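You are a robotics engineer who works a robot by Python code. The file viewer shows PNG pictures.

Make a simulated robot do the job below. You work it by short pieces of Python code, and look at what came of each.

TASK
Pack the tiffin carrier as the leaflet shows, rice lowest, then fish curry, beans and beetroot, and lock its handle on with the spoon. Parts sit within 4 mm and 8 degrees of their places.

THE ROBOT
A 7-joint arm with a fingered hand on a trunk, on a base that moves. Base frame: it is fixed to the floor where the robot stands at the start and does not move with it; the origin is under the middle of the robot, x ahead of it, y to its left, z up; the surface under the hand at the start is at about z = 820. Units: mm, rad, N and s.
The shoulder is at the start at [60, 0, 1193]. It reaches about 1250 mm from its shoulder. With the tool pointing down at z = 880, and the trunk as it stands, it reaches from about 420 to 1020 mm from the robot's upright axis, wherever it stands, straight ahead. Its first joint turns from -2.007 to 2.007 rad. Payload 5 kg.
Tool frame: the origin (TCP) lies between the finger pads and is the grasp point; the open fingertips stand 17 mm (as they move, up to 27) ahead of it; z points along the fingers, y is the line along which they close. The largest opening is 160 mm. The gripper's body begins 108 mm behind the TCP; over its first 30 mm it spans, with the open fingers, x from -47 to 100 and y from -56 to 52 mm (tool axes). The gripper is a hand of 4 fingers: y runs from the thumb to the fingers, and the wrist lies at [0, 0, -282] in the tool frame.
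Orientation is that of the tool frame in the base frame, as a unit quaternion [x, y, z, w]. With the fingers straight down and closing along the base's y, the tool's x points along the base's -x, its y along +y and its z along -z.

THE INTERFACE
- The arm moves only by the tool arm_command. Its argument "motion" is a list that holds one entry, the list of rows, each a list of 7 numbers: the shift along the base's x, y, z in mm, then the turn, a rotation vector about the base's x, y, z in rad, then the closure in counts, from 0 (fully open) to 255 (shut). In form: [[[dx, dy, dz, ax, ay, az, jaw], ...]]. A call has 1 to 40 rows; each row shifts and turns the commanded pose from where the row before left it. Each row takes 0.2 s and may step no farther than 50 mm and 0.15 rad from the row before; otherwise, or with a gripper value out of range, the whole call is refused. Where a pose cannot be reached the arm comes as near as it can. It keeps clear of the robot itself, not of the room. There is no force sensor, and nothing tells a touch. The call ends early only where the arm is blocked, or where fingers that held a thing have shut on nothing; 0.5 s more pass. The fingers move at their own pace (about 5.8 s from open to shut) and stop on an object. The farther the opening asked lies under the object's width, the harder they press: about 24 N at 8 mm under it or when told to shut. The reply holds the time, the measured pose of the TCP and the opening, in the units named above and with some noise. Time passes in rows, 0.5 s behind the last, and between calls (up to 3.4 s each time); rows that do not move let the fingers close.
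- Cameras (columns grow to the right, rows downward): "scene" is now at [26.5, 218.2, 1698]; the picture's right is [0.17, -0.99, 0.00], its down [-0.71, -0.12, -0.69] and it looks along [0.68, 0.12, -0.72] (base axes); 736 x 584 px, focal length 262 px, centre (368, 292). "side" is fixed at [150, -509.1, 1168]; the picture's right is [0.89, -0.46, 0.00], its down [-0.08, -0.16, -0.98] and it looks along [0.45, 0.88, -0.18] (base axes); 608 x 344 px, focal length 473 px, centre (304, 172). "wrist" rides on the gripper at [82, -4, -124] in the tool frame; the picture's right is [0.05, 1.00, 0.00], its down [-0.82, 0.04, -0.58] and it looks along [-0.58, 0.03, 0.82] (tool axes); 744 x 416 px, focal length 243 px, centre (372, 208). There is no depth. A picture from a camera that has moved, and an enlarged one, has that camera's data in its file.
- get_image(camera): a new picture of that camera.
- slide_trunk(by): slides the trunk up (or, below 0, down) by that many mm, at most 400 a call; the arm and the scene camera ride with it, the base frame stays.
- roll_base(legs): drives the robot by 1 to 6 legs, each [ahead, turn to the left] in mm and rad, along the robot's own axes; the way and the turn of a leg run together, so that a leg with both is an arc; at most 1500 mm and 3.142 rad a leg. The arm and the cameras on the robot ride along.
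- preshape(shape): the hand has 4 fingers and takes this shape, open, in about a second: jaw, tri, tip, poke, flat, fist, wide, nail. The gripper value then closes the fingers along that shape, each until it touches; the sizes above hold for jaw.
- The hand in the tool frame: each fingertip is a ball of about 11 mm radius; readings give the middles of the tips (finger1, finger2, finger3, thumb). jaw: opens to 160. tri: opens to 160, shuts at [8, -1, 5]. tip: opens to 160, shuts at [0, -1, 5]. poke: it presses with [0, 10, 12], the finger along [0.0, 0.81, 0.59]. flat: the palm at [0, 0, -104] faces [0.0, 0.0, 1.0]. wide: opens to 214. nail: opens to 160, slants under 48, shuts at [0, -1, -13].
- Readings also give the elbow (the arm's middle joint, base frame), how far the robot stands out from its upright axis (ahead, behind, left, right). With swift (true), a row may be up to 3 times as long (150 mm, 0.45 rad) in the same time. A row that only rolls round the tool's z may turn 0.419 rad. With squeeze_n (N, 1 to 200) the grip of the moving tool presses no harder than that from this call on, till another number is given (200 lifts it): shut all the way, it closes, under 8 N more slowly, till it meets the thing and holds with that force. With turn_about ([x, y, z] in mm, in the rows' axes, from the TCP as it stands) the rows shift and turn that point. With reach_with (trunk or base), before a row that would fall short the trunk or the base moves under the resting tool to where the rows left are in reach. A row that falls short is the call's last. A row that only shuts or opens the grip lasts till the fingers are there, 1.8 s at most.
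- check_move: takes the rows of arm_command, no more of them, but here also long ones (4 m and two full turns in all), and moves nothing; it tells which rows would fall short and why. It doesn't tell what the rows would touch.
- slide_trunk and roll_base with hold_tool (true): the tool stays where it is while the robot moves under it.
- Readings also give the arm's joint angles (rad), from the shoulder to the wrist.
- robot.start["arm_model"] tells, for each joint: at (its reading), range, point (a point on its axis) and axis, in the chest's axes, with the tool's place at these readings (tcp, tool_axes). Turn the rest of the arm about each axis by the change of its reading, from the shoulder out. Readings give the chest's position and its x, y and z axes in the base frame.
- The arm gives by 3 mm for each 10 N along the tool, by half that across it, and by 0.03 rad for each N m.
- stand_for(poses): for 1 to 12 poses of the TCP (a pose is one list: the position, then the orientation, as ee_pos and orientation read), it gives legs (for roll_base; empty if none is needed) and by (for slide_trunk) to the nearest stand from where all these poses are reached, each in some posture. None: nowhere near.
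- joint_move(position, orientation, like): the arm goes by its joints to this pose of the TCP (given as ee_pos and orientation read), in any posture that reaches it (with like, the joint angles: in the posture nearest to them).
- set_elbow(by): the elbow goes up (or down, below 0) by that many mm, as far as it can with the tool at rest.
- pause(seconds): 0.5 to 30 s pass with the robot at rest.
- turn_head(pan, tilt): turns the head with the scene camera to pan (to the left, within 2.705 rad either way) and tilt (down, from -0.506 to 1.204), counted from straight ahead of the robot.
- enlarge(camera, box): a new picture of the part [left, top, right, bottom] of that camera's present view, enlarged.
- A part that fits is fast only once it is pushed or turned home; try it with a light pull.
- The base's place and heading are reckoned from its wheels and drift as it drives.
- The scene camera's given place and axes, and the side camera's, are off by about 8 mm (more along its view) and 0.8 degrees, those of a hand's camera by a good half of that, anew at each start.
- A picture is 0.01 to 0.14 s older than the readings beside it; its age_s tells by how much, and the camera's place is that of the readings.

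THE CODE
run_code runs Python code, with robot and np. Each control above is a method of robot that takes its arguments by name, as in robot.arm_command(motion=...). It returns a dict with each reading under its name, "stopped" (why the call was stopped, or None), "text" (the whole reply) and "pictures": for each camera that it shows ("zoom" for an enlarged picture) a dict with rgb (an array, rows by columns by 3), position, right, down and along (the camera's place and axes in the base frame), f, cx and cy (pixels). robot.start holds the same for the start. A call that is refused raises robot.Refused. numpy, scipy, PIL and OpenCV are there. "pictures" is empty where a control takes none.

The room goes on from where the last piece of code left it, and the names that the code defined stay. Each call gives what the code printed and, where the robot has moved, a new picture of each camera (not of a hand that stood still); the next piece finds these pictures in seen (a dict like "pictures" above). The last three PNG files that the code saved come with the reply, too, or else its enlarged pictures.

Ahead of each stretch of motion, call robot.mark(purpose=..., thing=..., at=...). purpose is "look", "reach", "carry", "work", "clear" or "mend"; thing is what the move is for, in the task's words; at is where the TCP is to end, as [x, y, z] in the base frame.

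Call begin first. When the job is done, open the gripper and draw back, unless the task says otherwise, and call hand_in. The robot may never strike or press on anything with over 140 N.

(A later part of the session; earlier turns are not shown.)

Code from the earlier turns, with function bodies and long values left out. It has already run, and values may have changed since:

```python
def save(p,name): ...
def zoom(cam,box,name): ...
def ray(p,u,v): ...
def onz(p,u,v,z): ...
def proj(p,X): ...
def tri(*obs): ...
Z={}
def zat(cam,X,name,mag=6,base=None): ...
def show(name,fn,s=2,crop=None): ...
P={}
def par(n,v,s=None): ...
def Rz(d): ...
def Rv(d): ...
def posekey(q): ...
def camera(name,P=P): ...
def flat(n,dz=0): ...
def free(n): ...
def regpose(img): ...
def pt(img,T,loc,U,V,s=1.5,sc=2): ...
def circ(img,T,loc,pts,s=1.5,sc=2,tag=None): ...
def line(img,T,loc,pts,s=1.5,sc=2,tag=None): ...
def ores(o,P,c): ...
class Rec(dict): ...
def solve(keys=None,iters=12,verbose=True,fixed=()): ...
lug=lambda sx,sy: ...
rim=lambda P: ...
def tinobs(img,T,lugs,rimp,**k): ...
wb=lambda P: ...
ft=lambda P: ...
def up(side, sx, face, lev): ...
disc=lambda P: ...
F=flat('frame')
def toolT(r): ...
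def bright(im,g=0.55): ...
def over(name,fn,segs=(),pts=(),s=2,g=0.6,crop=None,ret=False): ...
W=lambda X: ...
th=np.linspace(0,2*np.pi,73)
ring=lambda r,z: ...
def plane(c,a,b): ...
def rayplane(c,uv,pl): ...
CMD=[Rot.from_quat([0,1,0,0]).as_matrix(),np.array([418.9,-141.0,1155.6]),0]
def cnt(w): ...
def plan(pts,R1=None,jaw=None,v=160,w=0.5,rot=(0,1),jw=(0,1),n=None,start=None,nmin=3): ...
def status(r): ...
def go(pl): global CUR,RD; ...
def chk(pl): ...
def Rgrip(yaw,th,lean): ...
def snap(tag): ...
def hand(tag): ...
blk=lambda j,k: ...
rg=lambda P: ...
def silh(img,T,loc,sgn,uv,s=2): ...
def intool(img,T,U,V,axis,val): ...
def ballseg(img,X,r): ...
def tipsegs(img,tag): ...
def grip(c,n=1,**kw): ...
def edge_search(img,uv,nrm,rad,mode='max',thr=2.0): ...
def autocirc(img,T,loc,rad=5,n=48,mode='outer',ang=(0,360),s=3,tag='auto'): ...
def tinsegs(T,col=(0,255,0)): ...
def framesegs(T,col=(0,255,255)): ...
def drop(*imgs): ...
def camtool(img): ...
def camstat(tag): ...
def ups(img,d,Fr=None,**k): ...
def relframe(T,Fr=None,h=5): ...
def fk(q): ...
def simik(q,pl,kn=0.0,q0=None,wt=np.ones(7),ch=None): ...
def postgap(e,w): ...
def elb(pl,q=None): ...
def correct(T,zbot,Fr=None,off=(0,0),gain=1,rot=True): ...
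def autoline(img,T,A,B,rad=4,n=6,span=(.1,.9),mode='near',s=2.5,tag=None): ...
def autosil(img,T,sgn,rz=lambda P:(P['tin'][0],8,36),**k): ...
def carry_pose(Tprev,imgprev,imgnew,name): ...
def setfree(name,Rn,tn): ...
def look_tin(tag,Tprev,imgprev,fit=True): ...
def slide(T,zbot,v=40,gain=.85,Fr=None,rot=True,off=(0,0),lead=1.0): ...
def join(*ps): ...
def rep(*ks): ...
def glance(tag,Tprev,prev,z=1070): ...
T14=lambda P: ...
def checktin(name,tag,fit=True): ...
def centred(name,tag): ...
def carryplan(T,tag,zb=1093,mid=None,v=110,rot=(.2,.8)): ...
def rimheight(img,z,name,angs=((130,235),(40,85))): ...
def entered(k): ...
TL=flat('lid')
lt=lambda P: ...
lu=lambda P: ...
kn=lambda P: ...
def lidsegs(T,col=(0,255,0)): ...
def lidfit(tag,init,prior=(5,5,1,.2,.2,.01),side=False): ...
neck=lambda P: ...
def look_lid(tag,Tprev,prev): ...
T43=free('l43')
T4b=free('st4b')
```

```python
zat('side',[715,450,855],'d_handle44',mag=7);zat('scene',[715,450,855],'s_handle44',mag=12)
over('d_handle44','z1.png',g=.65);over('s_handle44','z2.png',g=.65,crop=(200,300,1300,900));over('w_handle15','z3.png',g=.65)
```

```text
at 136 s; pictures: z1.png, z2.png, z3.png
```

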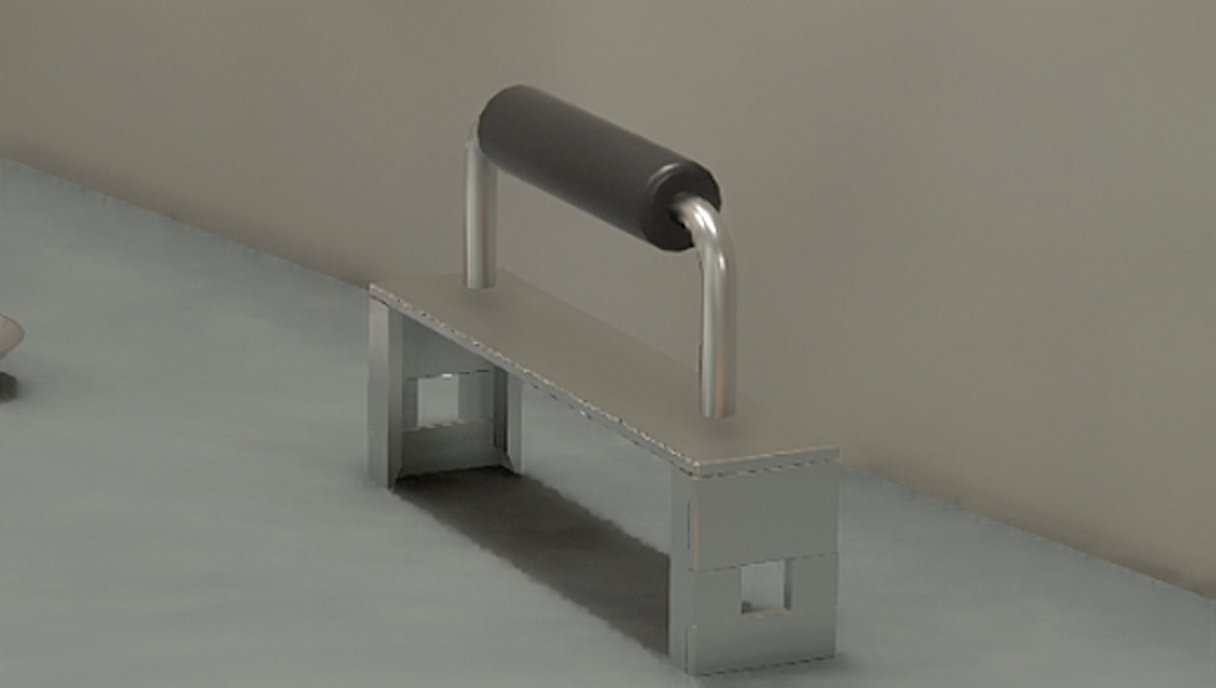

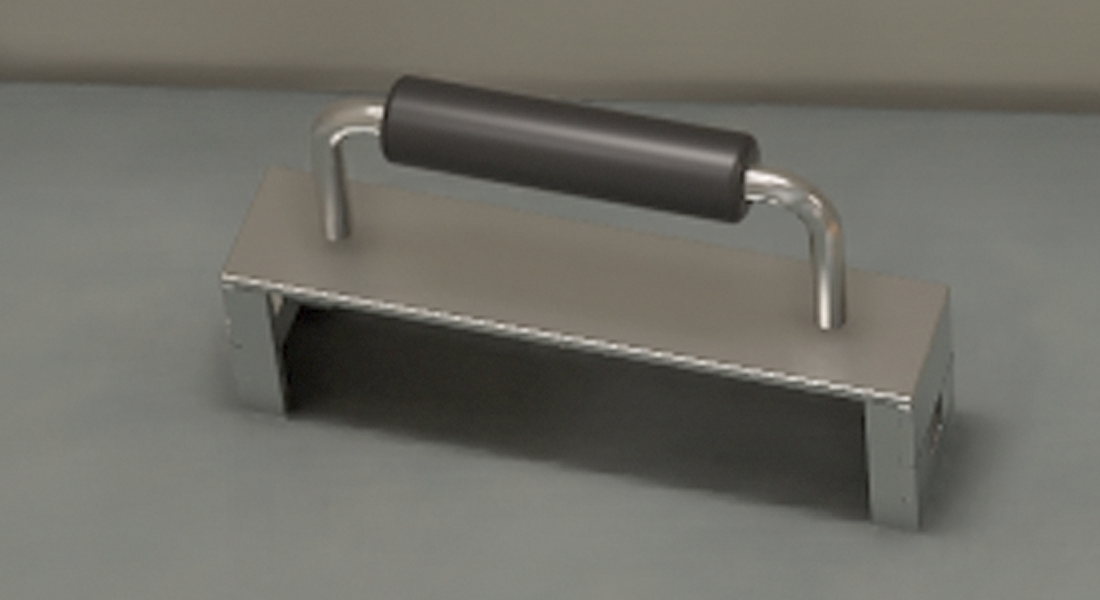

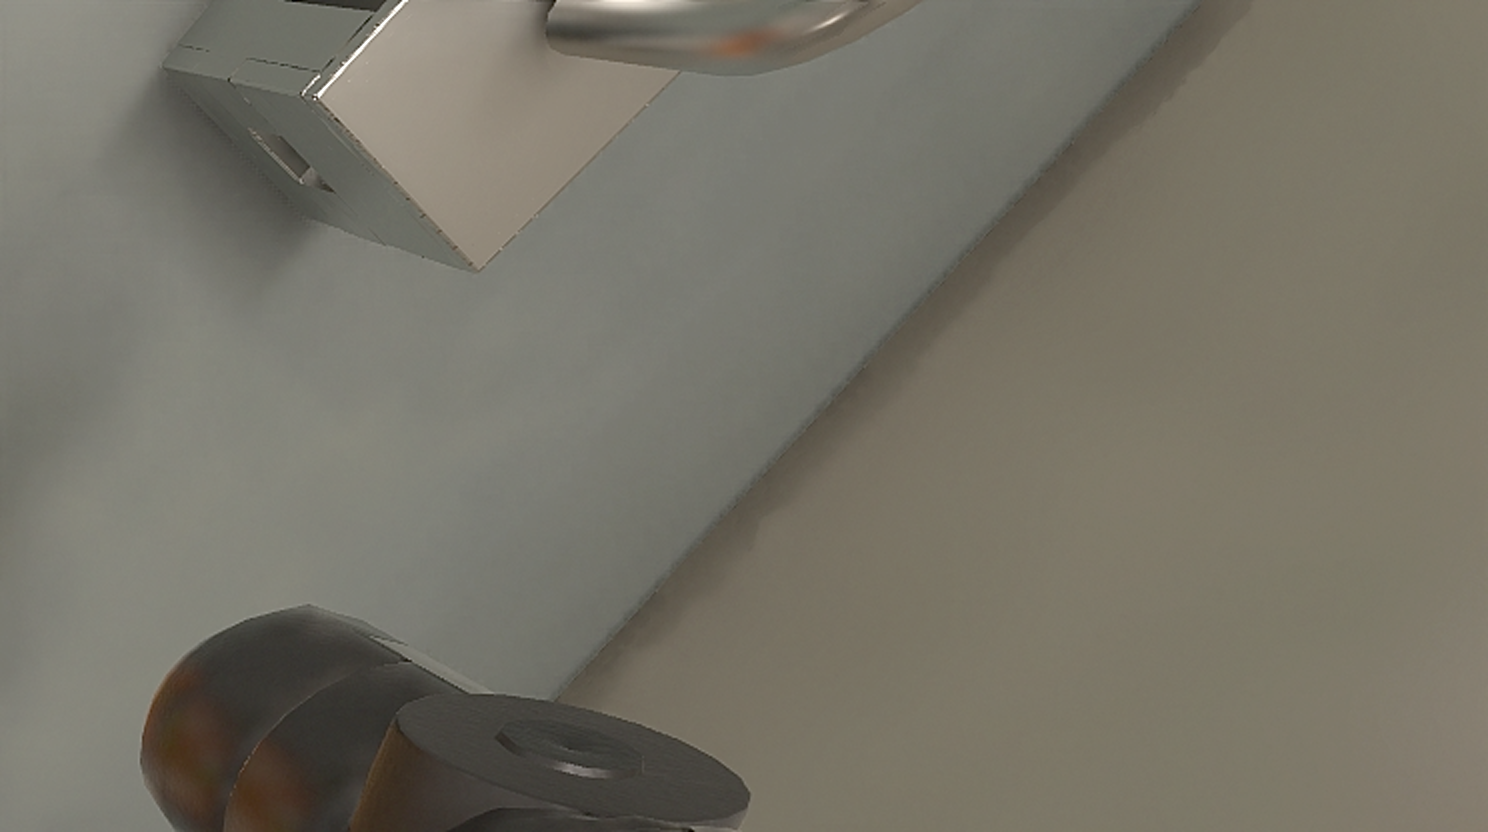

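```python
over('w_handle22','z1.png',g=.55);over('w_handle29','z2.png',g=.55);over('w_handle35','z3.png',g=.55)
```

```text
at 136 s; pictures: z1.png, z2.png, z3.png
```

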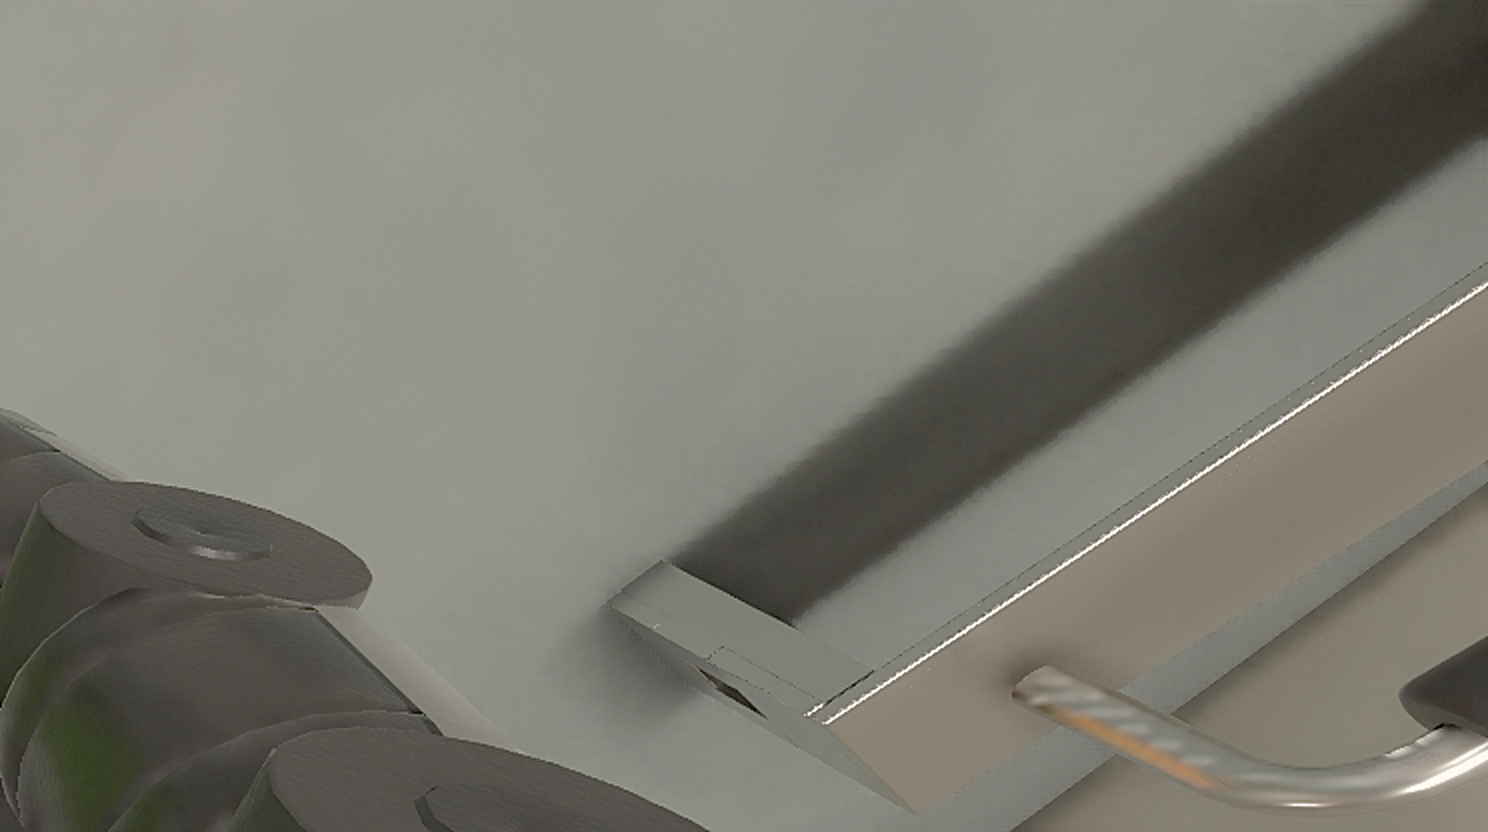

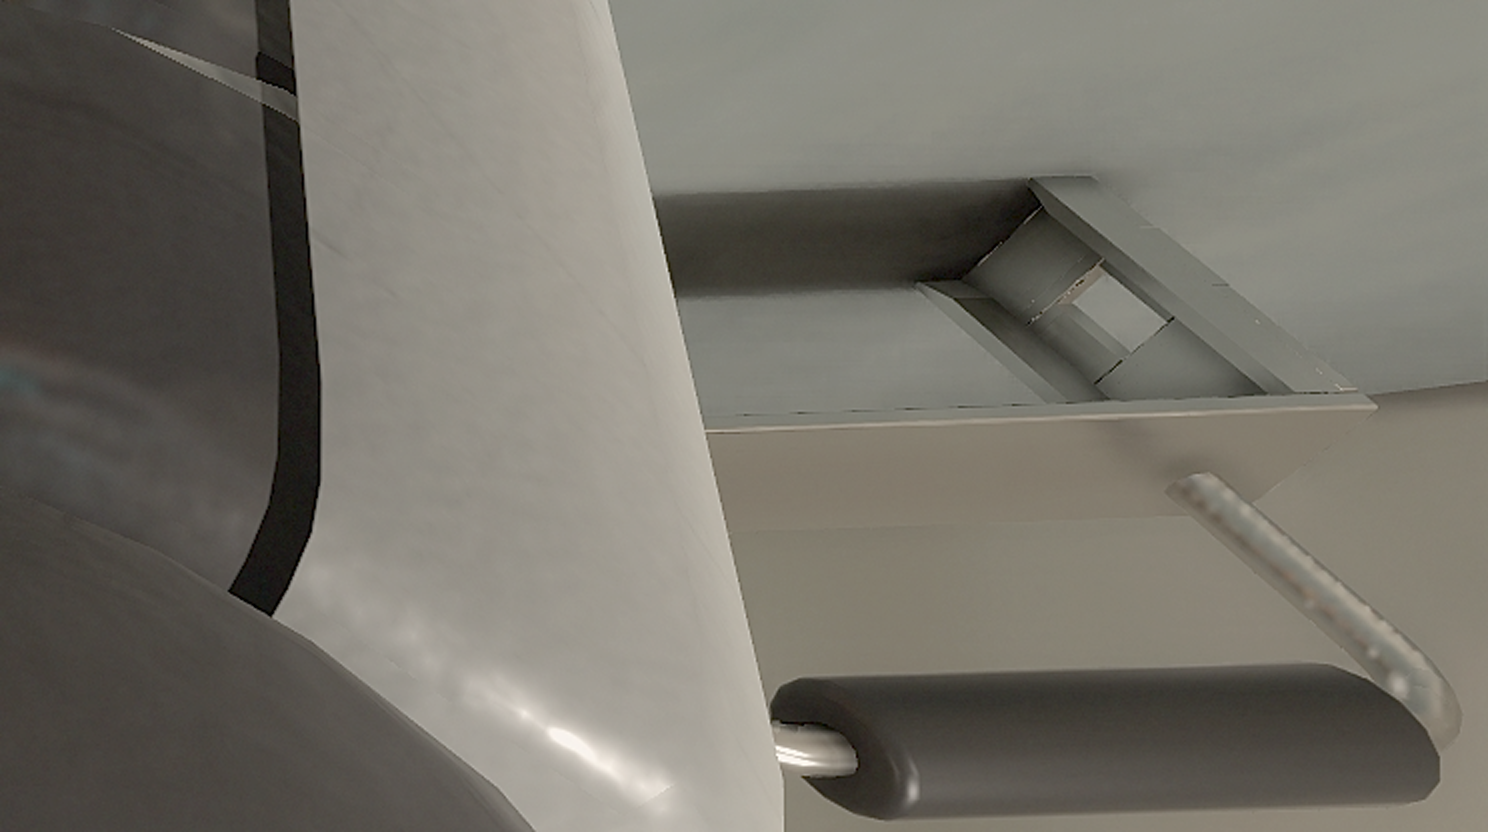

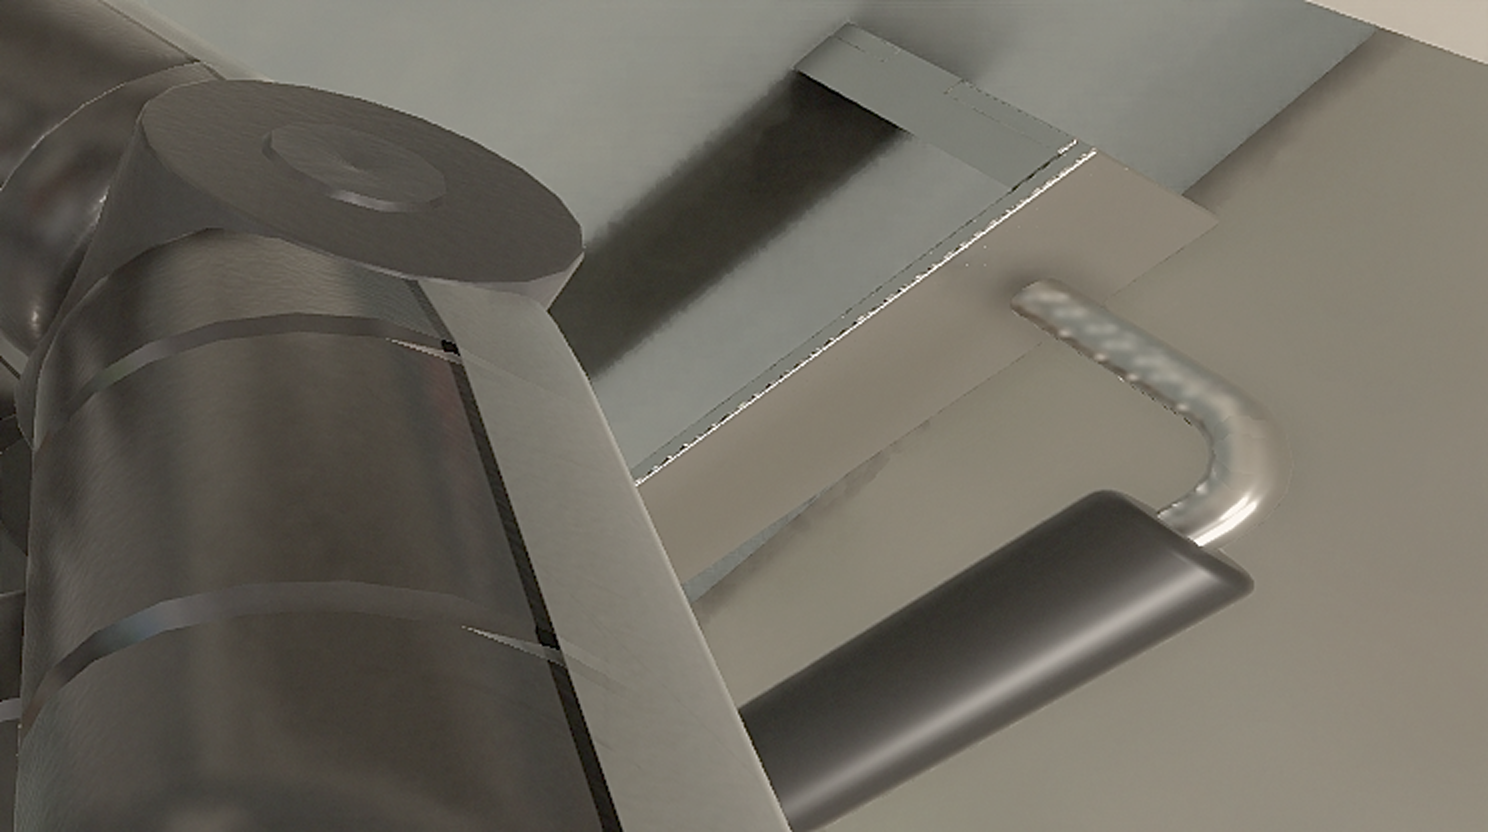

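```python
par('handle',[715,450,0]);par('hd',[14.5,63,37,34,4.7,9,18,53,70,8,33],[9]*11)
TH=flat('handle')
def hp(sx,sy,l):
    def f(P):
        hx,hy,zt,zu,hh,hb,ht,fy=P['hd'][:8]
        x,y,z=dict(top=(hx,hy,zt),und=(hx,hy,zu),bot=(hx,hy,0),hb=(hh,hy,hb),ht=(hh,hy,ht),fl=(hx,fy,0))[l];return [sx*x,sy*y,z]
    return f
def hobs(img,T,d,off=(0,0),s=2):
    for a,uv in d.items(): pt(img,T,hp(*a),uv[0]+off[0],uv[1]+off[1],s=s)
def cylsil(img,T,loc,uv,s=2,sc=2,tag=None):
    def mk(sgn):
        def f(P):
            R,t=T(P);r,z,y0,y1=loc(P);o=R.T@(camera(img,P)['position']-t)-[0,0,z];a=np.arctan2(o[2],o[0])+sgn*np.arccos(r/np.hypot(o[0],o[2]))
            return [[r*np.cos(a),y,z+r*np.sin(a)] for y in (y0,y1)]
        return f
    c=camera(img);R,t=T(P);r,z,y0,y1=loc(P);a,b=[proj(c,R@[0,y,z]+t) for y in (y0,y1)];d=b-a;n=np.array([-d[1],d[0]])
    s1=np.sign((proj(c,R@np.array(mk(1)(P)[0])+t)-a)@n);uv=sorted(uv,key=lambda u:np.array(u)@n*s1)
    line(img,T,mk(-1),[uv[0]],s=s,sc=sc);line(img,T,mk(1),[uv[1]],s=s,sc=sc)
gr=lambda P:(P['hd'][9],P['hd'][8],-30,30)
hobs('d_handle44',TH,{(-1,-1,'top'):(697,463),(1,-1,'top'):(838,448),(-1,1,'top'):(370,284),(-1,-1,'bot'):(692,675),(1,-1,'bot'):(835,656),(-1,-1,'ht'):(741,566),(1,-1,'ht'):(791,560),(-1,-1,'hb'):(741,616),(1,-1,'hb'):(790,610),(-1,-1,'und'):(697,476),(1,-1,'und'):(838,460)})
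hobs('s_handle44',TH,{(-1,1,'top'):(221,273),(1,1,'top'):(268,168),(1,-1,'top'):(949,287),(-1,-1,'top'):(911,400),(-1,-1,'bot'):(919,529),(-1,-1,'fl'):(872,522),(-1,1,'fl'):(287,415)},off=(200,300),s=3)
hobs('w_handle15',TH,{(-1,-1,'top'):(320,99),(1,-1,'top'):(480,270),(-1,-1,'bot'):(162,67),(1,-1,'bot'):(303,215)},s=3)
hobs('w_handle22',TH,{(-1,-1,'bot'):(608,603),(-1,-1,'fl'):(663,560),(-1,-1,'top'):(825,722),(1,-1,'top'):(917,813)},s=3)
hobs('w_handle29',TH,{(-1,1,'bot'):(1093,176),(-1,1,'fl'):(1030,178),(-1,1,'top'):(1378,406)},s=3)
hobs('w_handle35',TH,{(-1,1,'bot'):(850,21),(-1,1,'fl'):(795,68),(-1,1,'top'):(1096,151),(1,1,'top'):(1219,221)},s=3)
autocirc('w_lid35',TL,lt,5,n=16,ang=(30,210),mode='max')
solve(['handle','hd'],verbose=False)
cylsil('d_handle44',TH,gr,[(600,120),(580,208)]);cylsil('s_handle44',TH,gr,[(780,401),(760,491)],s=3);cylsil('w_handle29',TH,gr,[(1100,668),(1100,812)],s=3);cylsil('w_handle35',TH,gr,[(900,609),(1000,726)],s=3)
solve(verbose=7,iters=8);rep('handle','hd','frame','fr','zt','c_wrist')
print('wall',onz(camera('w_handle15'),276,349,820),onz(camera('w_handle15'),600,0,820),onz(camera('w_handle35'),688,16,820))
```

```text
{'d_handle44': (0.54, 1.2), 's_handle44': (0.7, 1.7), 'w_handle15': (1.56, 2.8), 'w_handle22': (0.64, 1.2), 'w_handle29': (0.51, 1.0), 'w_handle35': (0.63, 1.1), 'w_lid35': (0.23, 0.6)}
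handle [719.09 448.85  -3.17] +- [0.48 0.51 0.14]
hd [13.12 62.57 35.96 33.69  4.63  8.85 17.43 54.33 70.63  7.72 33.  ] +- [0.1  0.17 0.17 0.29 0.19 0.29 0.29 0.23 0.21 0.13 9.  ]
frame [700.26   0.34   7.56] +- [0.32 0.33 0.08]
fr [ 56.36  59.42   9.96   4.07   4.73   3.77 251.67 267.69 242.73  62.05] +- [0.1  0.1  0.03 0.03 0.04 0.24 0.25 0.26 0.26 0.12]
zt [820.44] +- [0.32]
c_wrist [-0.12 -0.44 -4.58  0.   -0.19  0.07] +- [0.38 0.34 0.39 0.04 0.05 0.05]
wall [806.44 363.51 820.  ] [794.92 452.41 820.  ] [784.03 538.66 820.  ]
at 136 s; pictures: none, as the robot has not moved
```

```python
robot.mark(purpose='clear',thing='lid',at=[699,0,1130])
r=grip(cnt(42))
Rg=Rgrip(P['handle'][2],0,8);gc=np.r_[P['handle'][:2],P['zt'][0]+P['hd'][8]];g=gc-Rg@[0,0,5];p0=CMD[1].copy()
pre=g-Rg@[0,0,32]
pl=plan([[*p0[:2],1100],[*p0[:2],1150],[pre[0]-25,pre[1],1110],pre],Rg,cnt(34),v=125,rot=(.2,.7),jw=(.3,.8))
q=elb(pl);print(pl['pos'][::2])
robot.mark(purpose='reach',thing='handle',at=g.round().tolist())
r=go(pl);snap('45');camstat('45')
def hsegs(T,col=(0,255,0)):
    R,t=T(P);S=[np.array([hp(*a,'top')(P) for a in ((1,1),(1,-1),(-1,-1),(-1,1),(1,1))])]
    for sy in (1,-1):
        S.append(np.array([hp(sx,sy,l)(P) for sx,l in ((1,'top'),(1,'bot'),(-1,'bot'),(-1,'top'))]))
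        S.append(np.array([hp(sx,sy,l)(P) for sx,l in ((1,'ht'),(1,'hb'),(-1,'hb'),(-1,'ht'),(1,'ht'))]))
        S.append(np.column_stack([P['hd'][9]*np.cos(th),th*0+sy*32,P['hd'][8]+P['hd'][9]*np.sin(th)]))
    return [(s@R.T+t,col) for s in S]
zat('wrist',gc+[0,10,-15],'w_h45',mag=1.9);zat('side',gc+[0,0,15],'d_h45',mag=4)
zat('side',[695,20,1030],'d_b45',mag=4.5)
over('w_h45','z1.png',hsegs(TH),g=.7);over('d_h45','z2.png',hsegs(TH)+tipsegs('d_h45','45'),g=.7);over('d_b45','z3.png',framesegs(F),s=1)
```

```text
t 138.1 stopped None pos [ 699.5   -1.1 1056. ] err [ 0.23 -0.63  1.88] rot err deg [-0.04  0.25  0.01] w 46.4
 tips [[29.8, 31.1, 6.2], [0.2, 31.5, 5.1], [-29.6, 31.1, 5.8], [-0.3, -37.5, 3.9]] q [0.539, 0.534, 0.658, 1.885, -0.374, 0.773, 0.168] elbow [316.7, -124.6, 1604.8] chest [0.7, 0.1, 1191.7]
n 26 end q [-0.33  0.89  0.47  1.5  -0.65  0.8   1.13] elbow [ 444.72  152.79 1475.12] least shelf gap (axis) 122
[[ 699.27   -0.47 1054.12]
 [ 699.27   -0.47 1068.42]
 [ 699.27   -0.47 1108.05]
 [ 698.47   34.05 1137.68]
 [ 697.09   94.2  1138.5 ]
 [ 695.71  154.32 1135.5 ]
 [ 694.34  214.33 1130.88]
 [ 693.31  273.98 1123.07]
 [ 693.57  331.74 1106.42]
 [ 695.77  383.96 1076.96]
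 [ 700.51  423.52 1032.28]
 [ 706.87  443.63  980.79]
 [ 712.02  448.78  941.88]
 [ 713.95  449.14  927.71]]
t 143.7 stopped None pos [713.5 449.4 928. ] err [-0.45  0.26  0.29] rot err deg [ 0.16  0.29 -0.14] w 33.6
 tips [[29.5, 28.4, 7.0], [-0.2, 27.3, 5.5], [-29.8, 27.6, 6.5], [0.8, -30.0, 3.8]] q [-0.325, 0.895, 0.482, 1.497, -0.649, 0.806, 1.134] elbow [447.8, 150.8, 1473.5] chest [0.8, 0.5, 1191.8]
by camera: err [-0.65  0.57  0.38] [ 0.11  0.38 -0.13]
at 144 s; pictures: scene, wrist, side, z1.png, z2.png, z3.png
```

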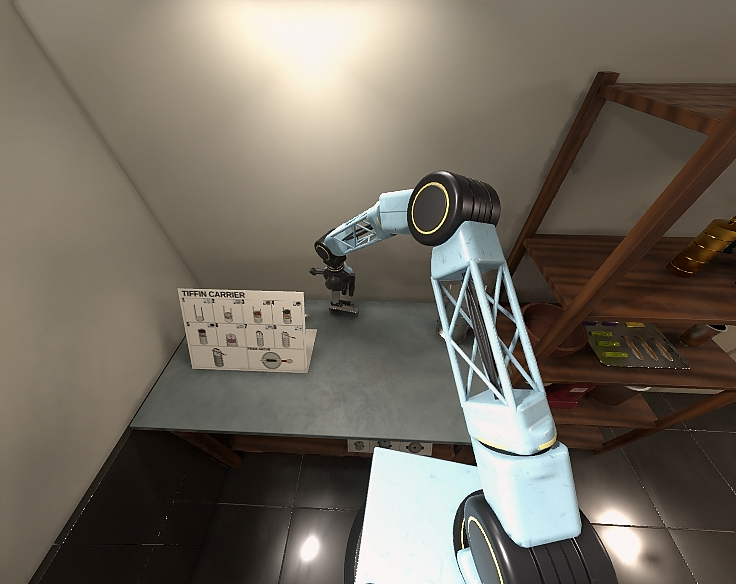

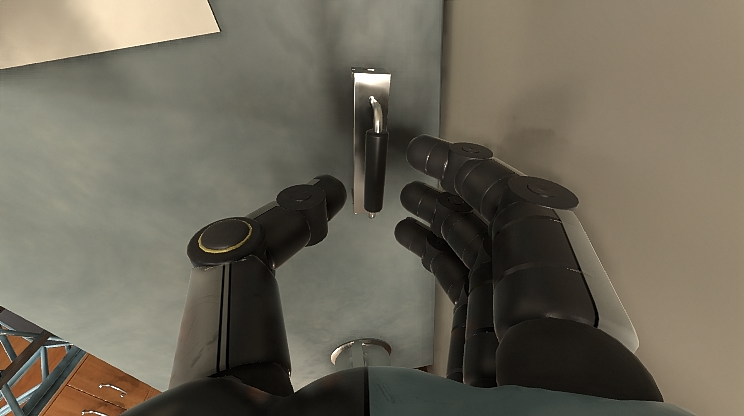

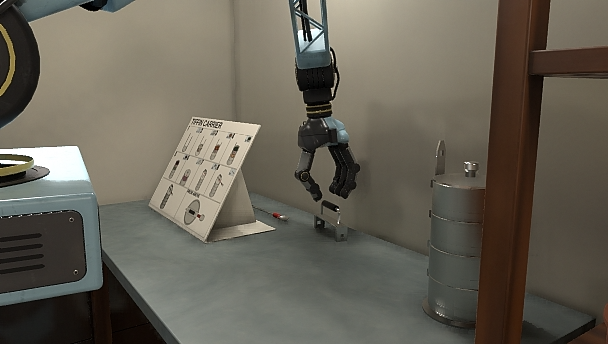

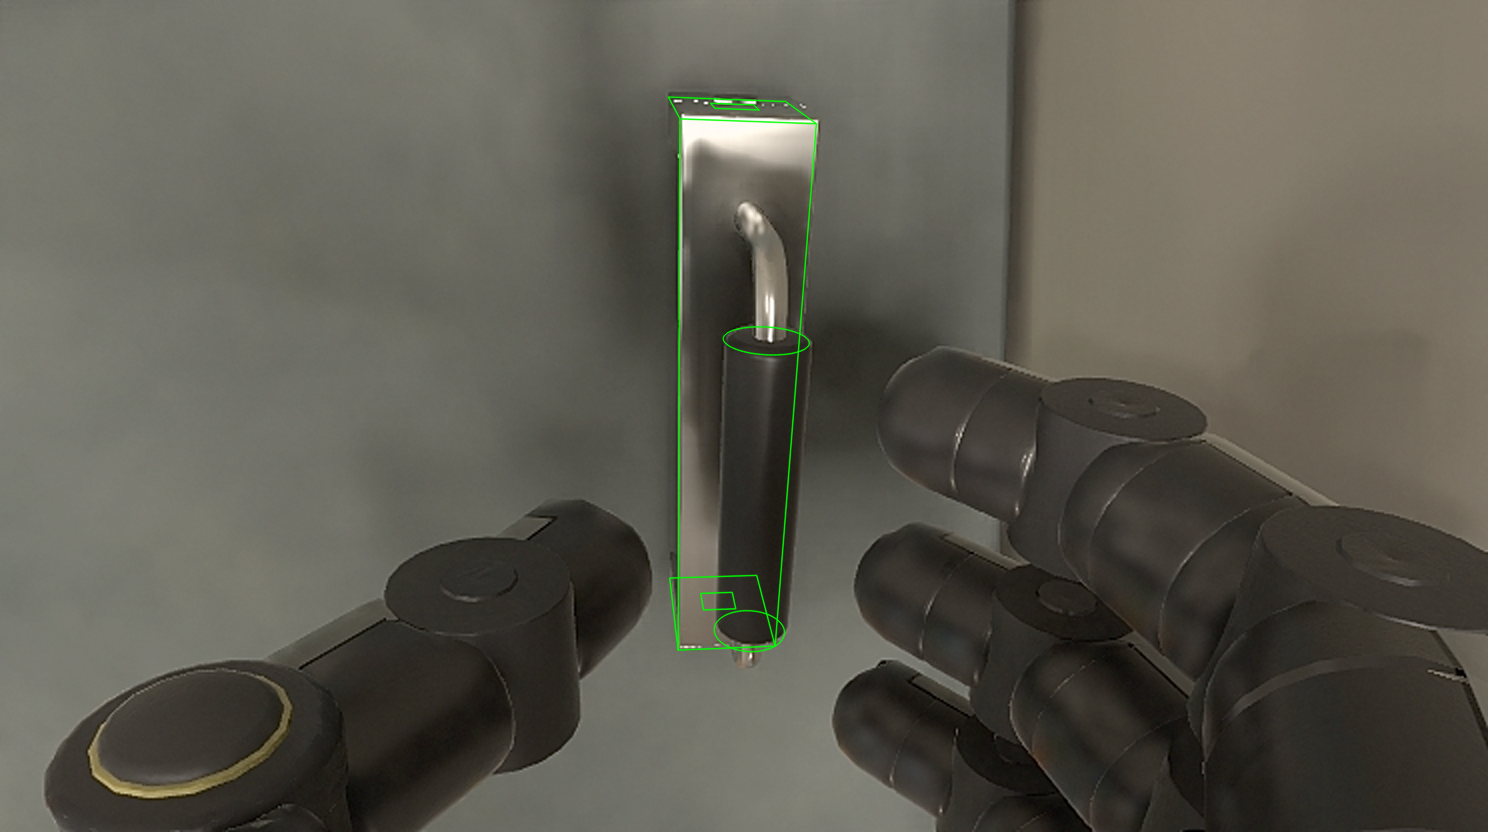

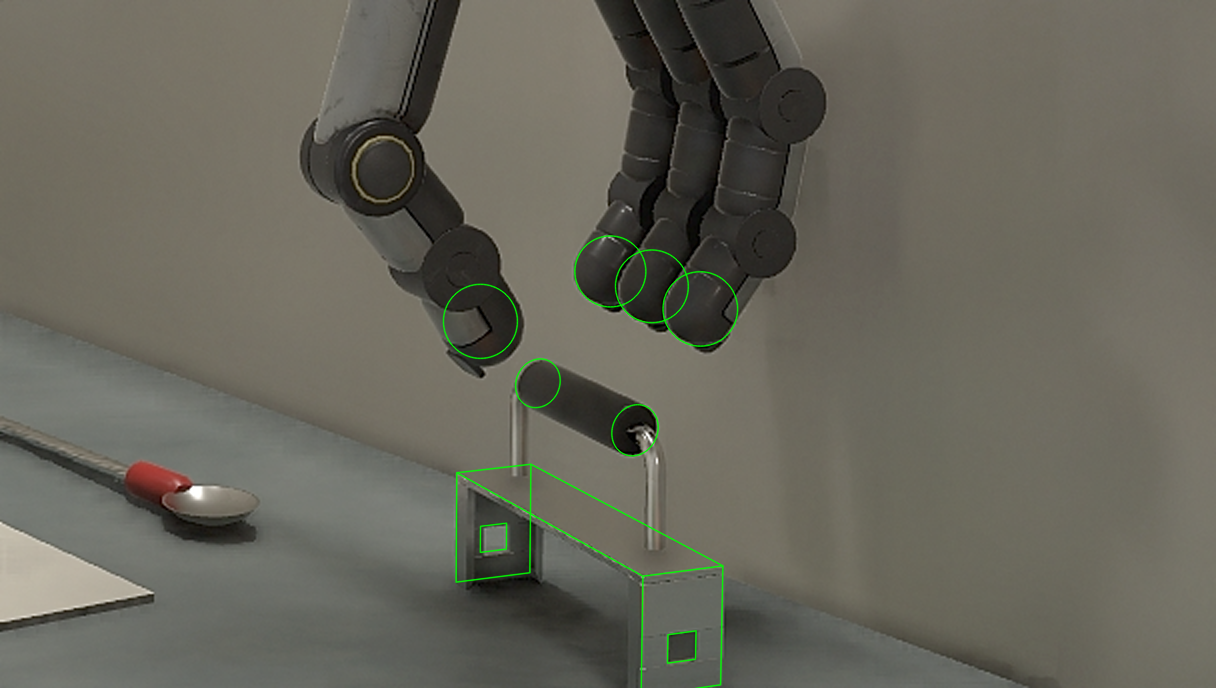

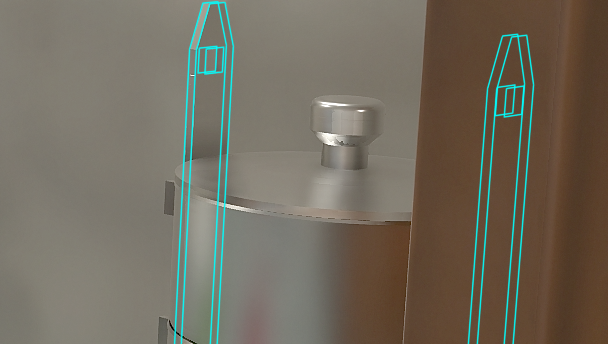

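```python
r=go(plan([g+[0,0,-1]],jaw=cnt(30),v=35));snap('46');camstat('46')
def hfit(tag,init,prior,wmag=1.7,scene=False,rads=(10,5,2.5),left_only=False):
    k='hh'+tag;par(k,init,prior);T=free(k);Rt,tt=T(P);w,d,s='w_h'+tag,'d_h'+tag,'s_h'+tag
    zat('wrist',tt+Rt@[0,12,50],w,mag=wmag);zat('side',tt+Rt@[0,20 if left_only else 0,25 if left_only else 45],d,mag=5.5 if not left_only else 4.5);zat('scene',tt+Rt@[0,0,25],s,mag=8)
    for rad in rads:
        for sx in (1,-1): autoline(w,T,hp(sx,1,'top'),hp(sx,-1,'top'),rad=rad,n=6,span=(.02,.17),mode='max',tag='e%d'%sx)
        autoline(w,T,hp(-1,1,'top'),hp(1,1,'top'),rad=rad,n=4,mode='max',tag='t')
        for sx in (1,-1):
            L=lambda y,sx=sx:(lambda P:[sx*P['hd'][9],y,P['hd'][8]])
            autoline(w,T,L(20),L(10),rad=rad,n=2,tag='g%d'%sx,mode='max')
        autoline(d,T,hp(-1,1,'top'),hp(-1,1,'bot'),rad=rad,n=5,tag='a');autoline(d,T,hp(-1,1,'und'),hp(-1,-1,'und'),rad=rad,n=5,tag='u',span=(.3,.55))
        if not left_only:
            autoline(d,T,hp(1,-1,'top'),hp(1,-1,'bot'),rad=rad,n=5,tag='b');autoline(d,T,hp(-1,-1,'bot'),hp(1,-1,'bot'),rad=rad,n=4,tag='c')
        solve([k],verbose=rad==rads[-1])
    R,t=camtool(w);Rt,tt=T(P);dk=R.T@(tt+Rt@[0,0,P['hd'][8]]-t);print(k,P[k],'grip in tool',dk)
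    sg=hsegs(T)+framesegs(F)
    over(w,'z1.png',sg,g=.7);over(d,'z2.png',sg,g=.7);over(s,'z3.png',sg,g=.7,crop=(250,200,1250,900));return T,dk
T,dk=hfit('46',[*P['handle'][:2],P['zt'][0],0,0,P['handle'][2]],(4,4,.7,.2,.2,.5))
print(abs(dk[0])<2 and abs(dk[1])<2.5 and abs(dk[2]-5)<1.5)
```

```text
t 145.1 stopped None pos [717.3 447.1 895.2] err [-1.1  -1.79  0.18] rot err deg [-0.    0.3  -0.16] w 31.3
 tips [[29.3, 25.2, 5.8], [-0.5, 26.0, 5.6], [-30.0, 26.2, 5.8], [0.0, -27.2, 4.2]] q [-0.337, 0.937, 0.454, 1.489, -0.663, 0.77, 1.141] elbow [454.2, 158.9, 1456.1] chest [0.9, 0.4, 1191.8]
by camera: err [-1.53 -0.82  1.18] [ 0.09  0.35 -0.13]
{'w_h46': (0.72, 1.3), 'd_h46': (0.4, 0.8)}
hh46 [719.44 449.07 820.05   0.11  -0.07  -2.71] grip in tool [1.   1.68 5.8 ]
True
at 145 s; pictures: scene, wrist, side, z1.png, z2.png, z3.png
```

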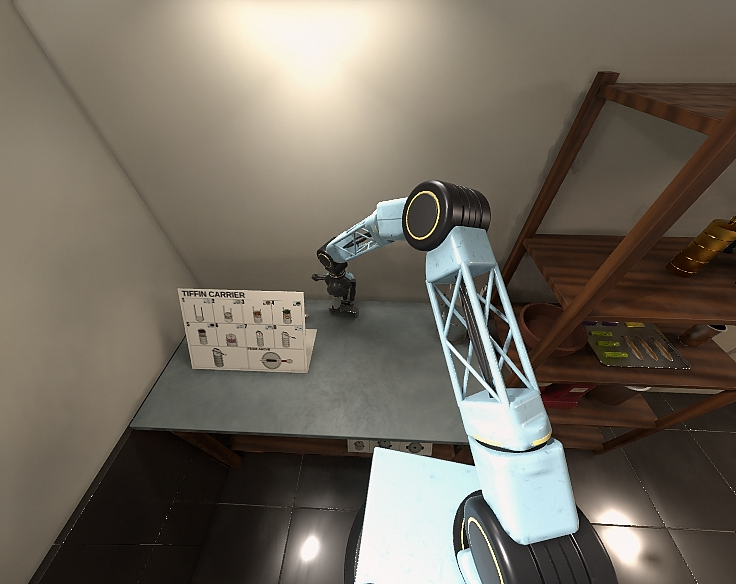

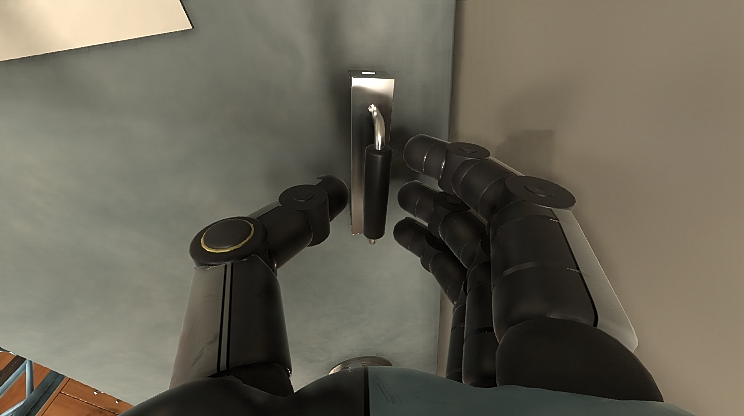

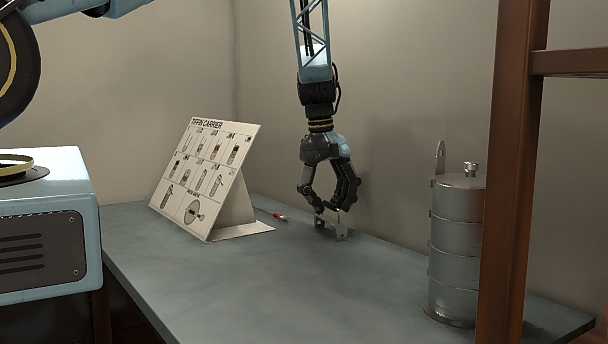

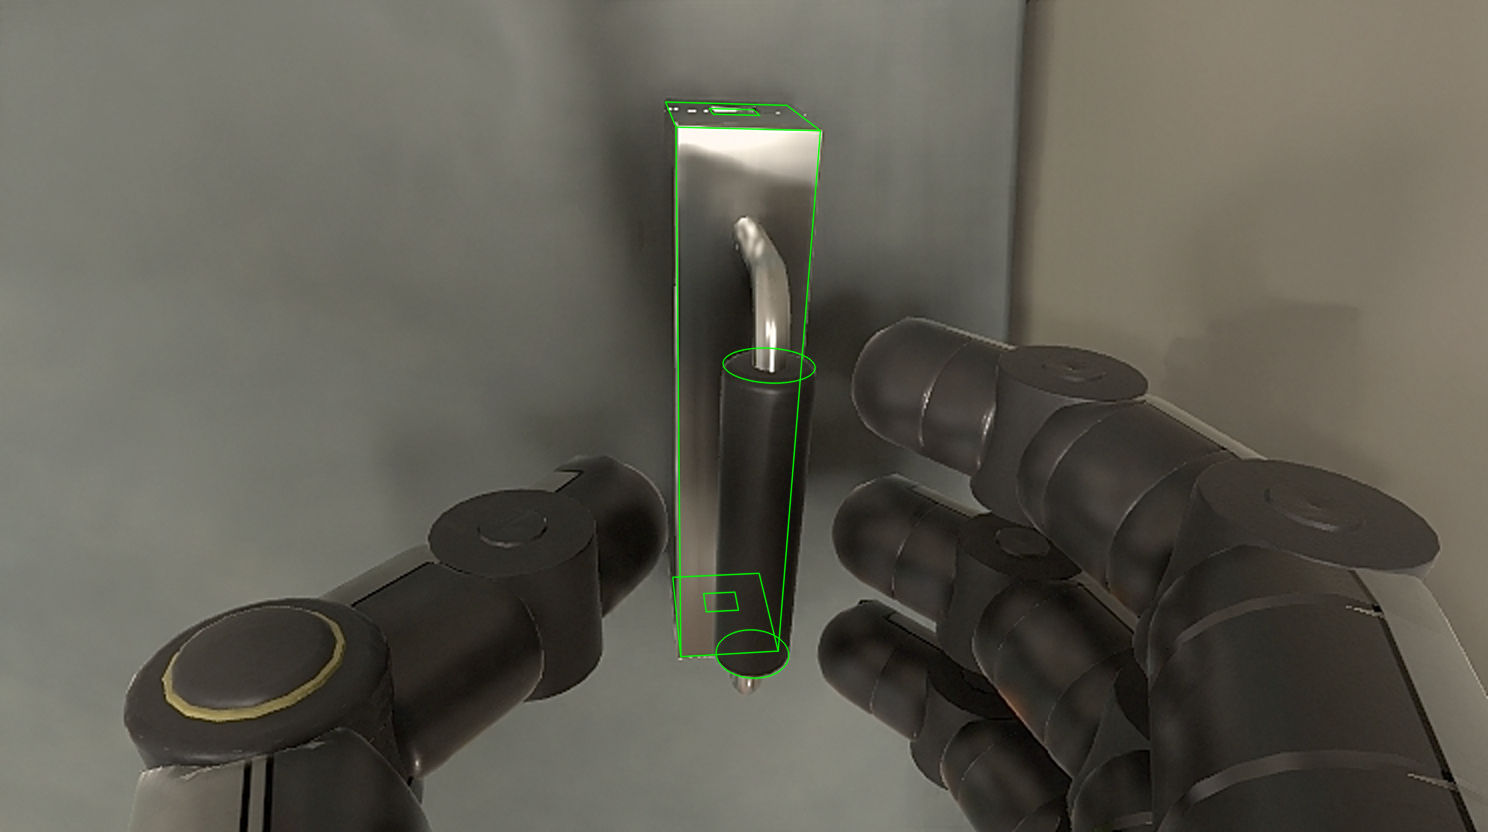

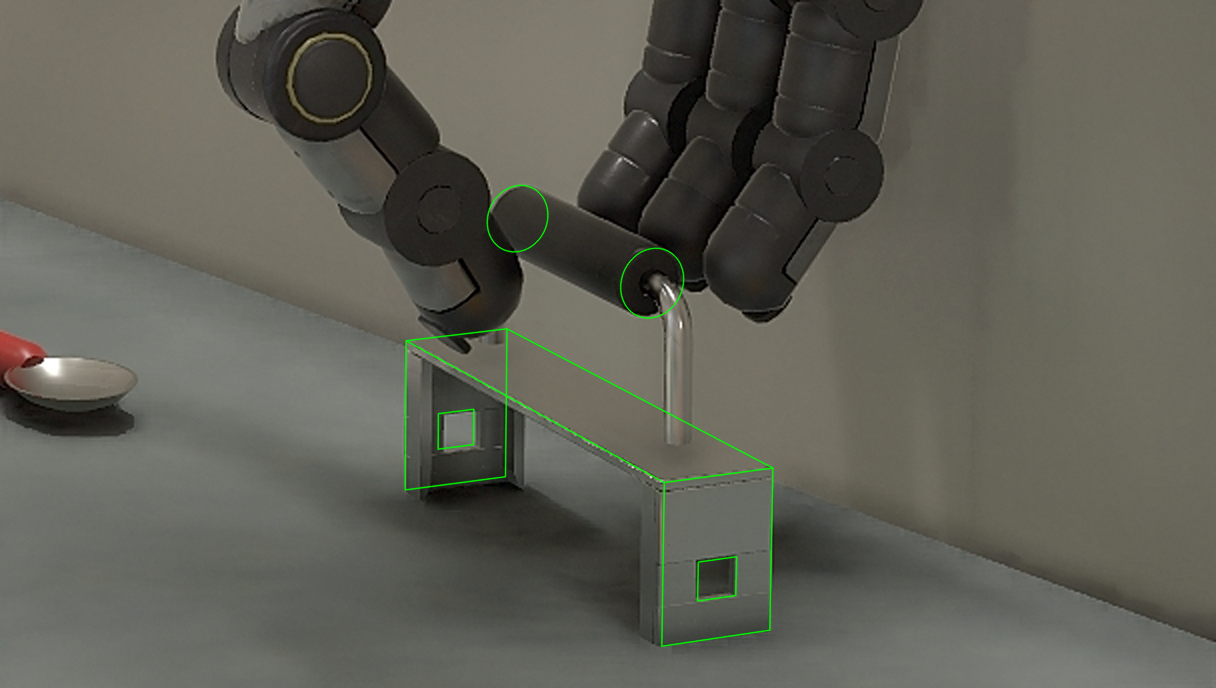

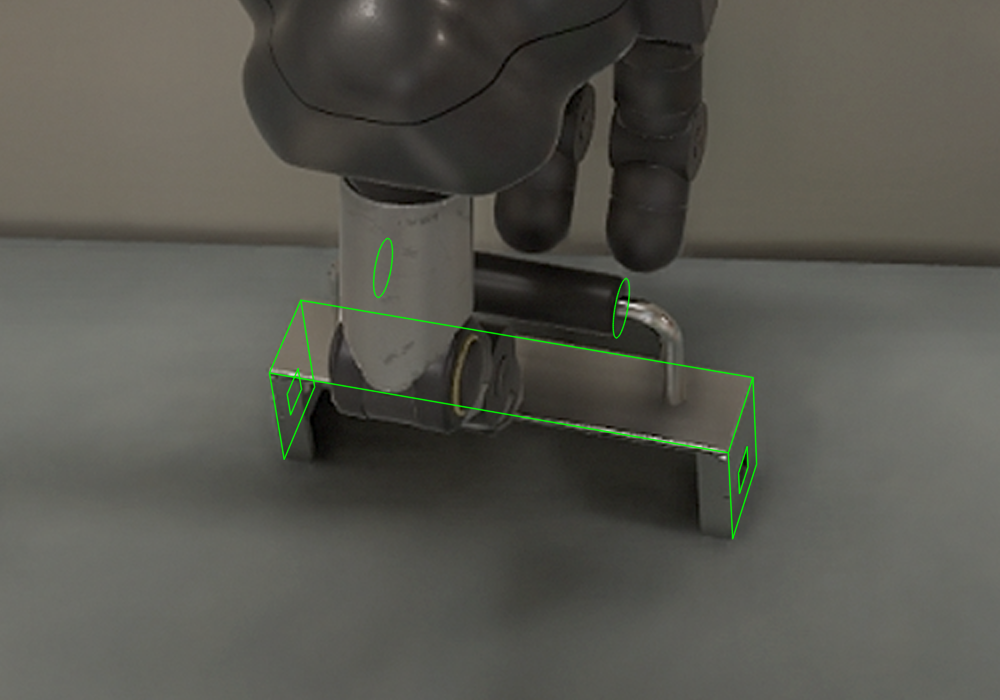

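```python
a=plan([CMD[1]+CMD[0]@[.8,1.2,1.2]],jaw=cnt(24),n=2);b=plan([a['end'][1]],jaw=cnt(8),n=1,start=a['end']);b['rows'][:,:6]=0
r=go(join(a,b));snap('47');camstat('47')
T47,dk=hfit('47',P['hh46'],(3,3,2,2,4,2),rads=(14,8,4,2.5))
```

```text
t 147.3 stopped None pos [716.7 448.4 893.2] err [-3.1  -1.21 -0.8 ] rot err deg [ 0.08  0.37 -0.15] w 11.4
 tips [[30.2, 16.8, 6.0], [0.0, 16.9, 5.2], [-29.9, 16.3, 6.1], [-0.4, -16.4, 3.4]] q [-0.339, 0.941, 0.454, 1.484, -0.663, 0.77, 1.141] elbow [454.0, 159.3, 1456.1] chest [0.9, 0.5, 1191.7]
by camera: err [-1.54 -1.13  0.16] [ 0.13  0.32 -0.06]
{'w_h47': (0.51, 1.0), 'd_h47': (0.28, 0.7)}
hh47 [719.3  449.04 820.16   0.32  -0.16  -1.68] grip in tool [0.21 0.38 3.46]
at 147 s; pictures: scene, wrist, side, z1.png, z2.png, z3.png
```

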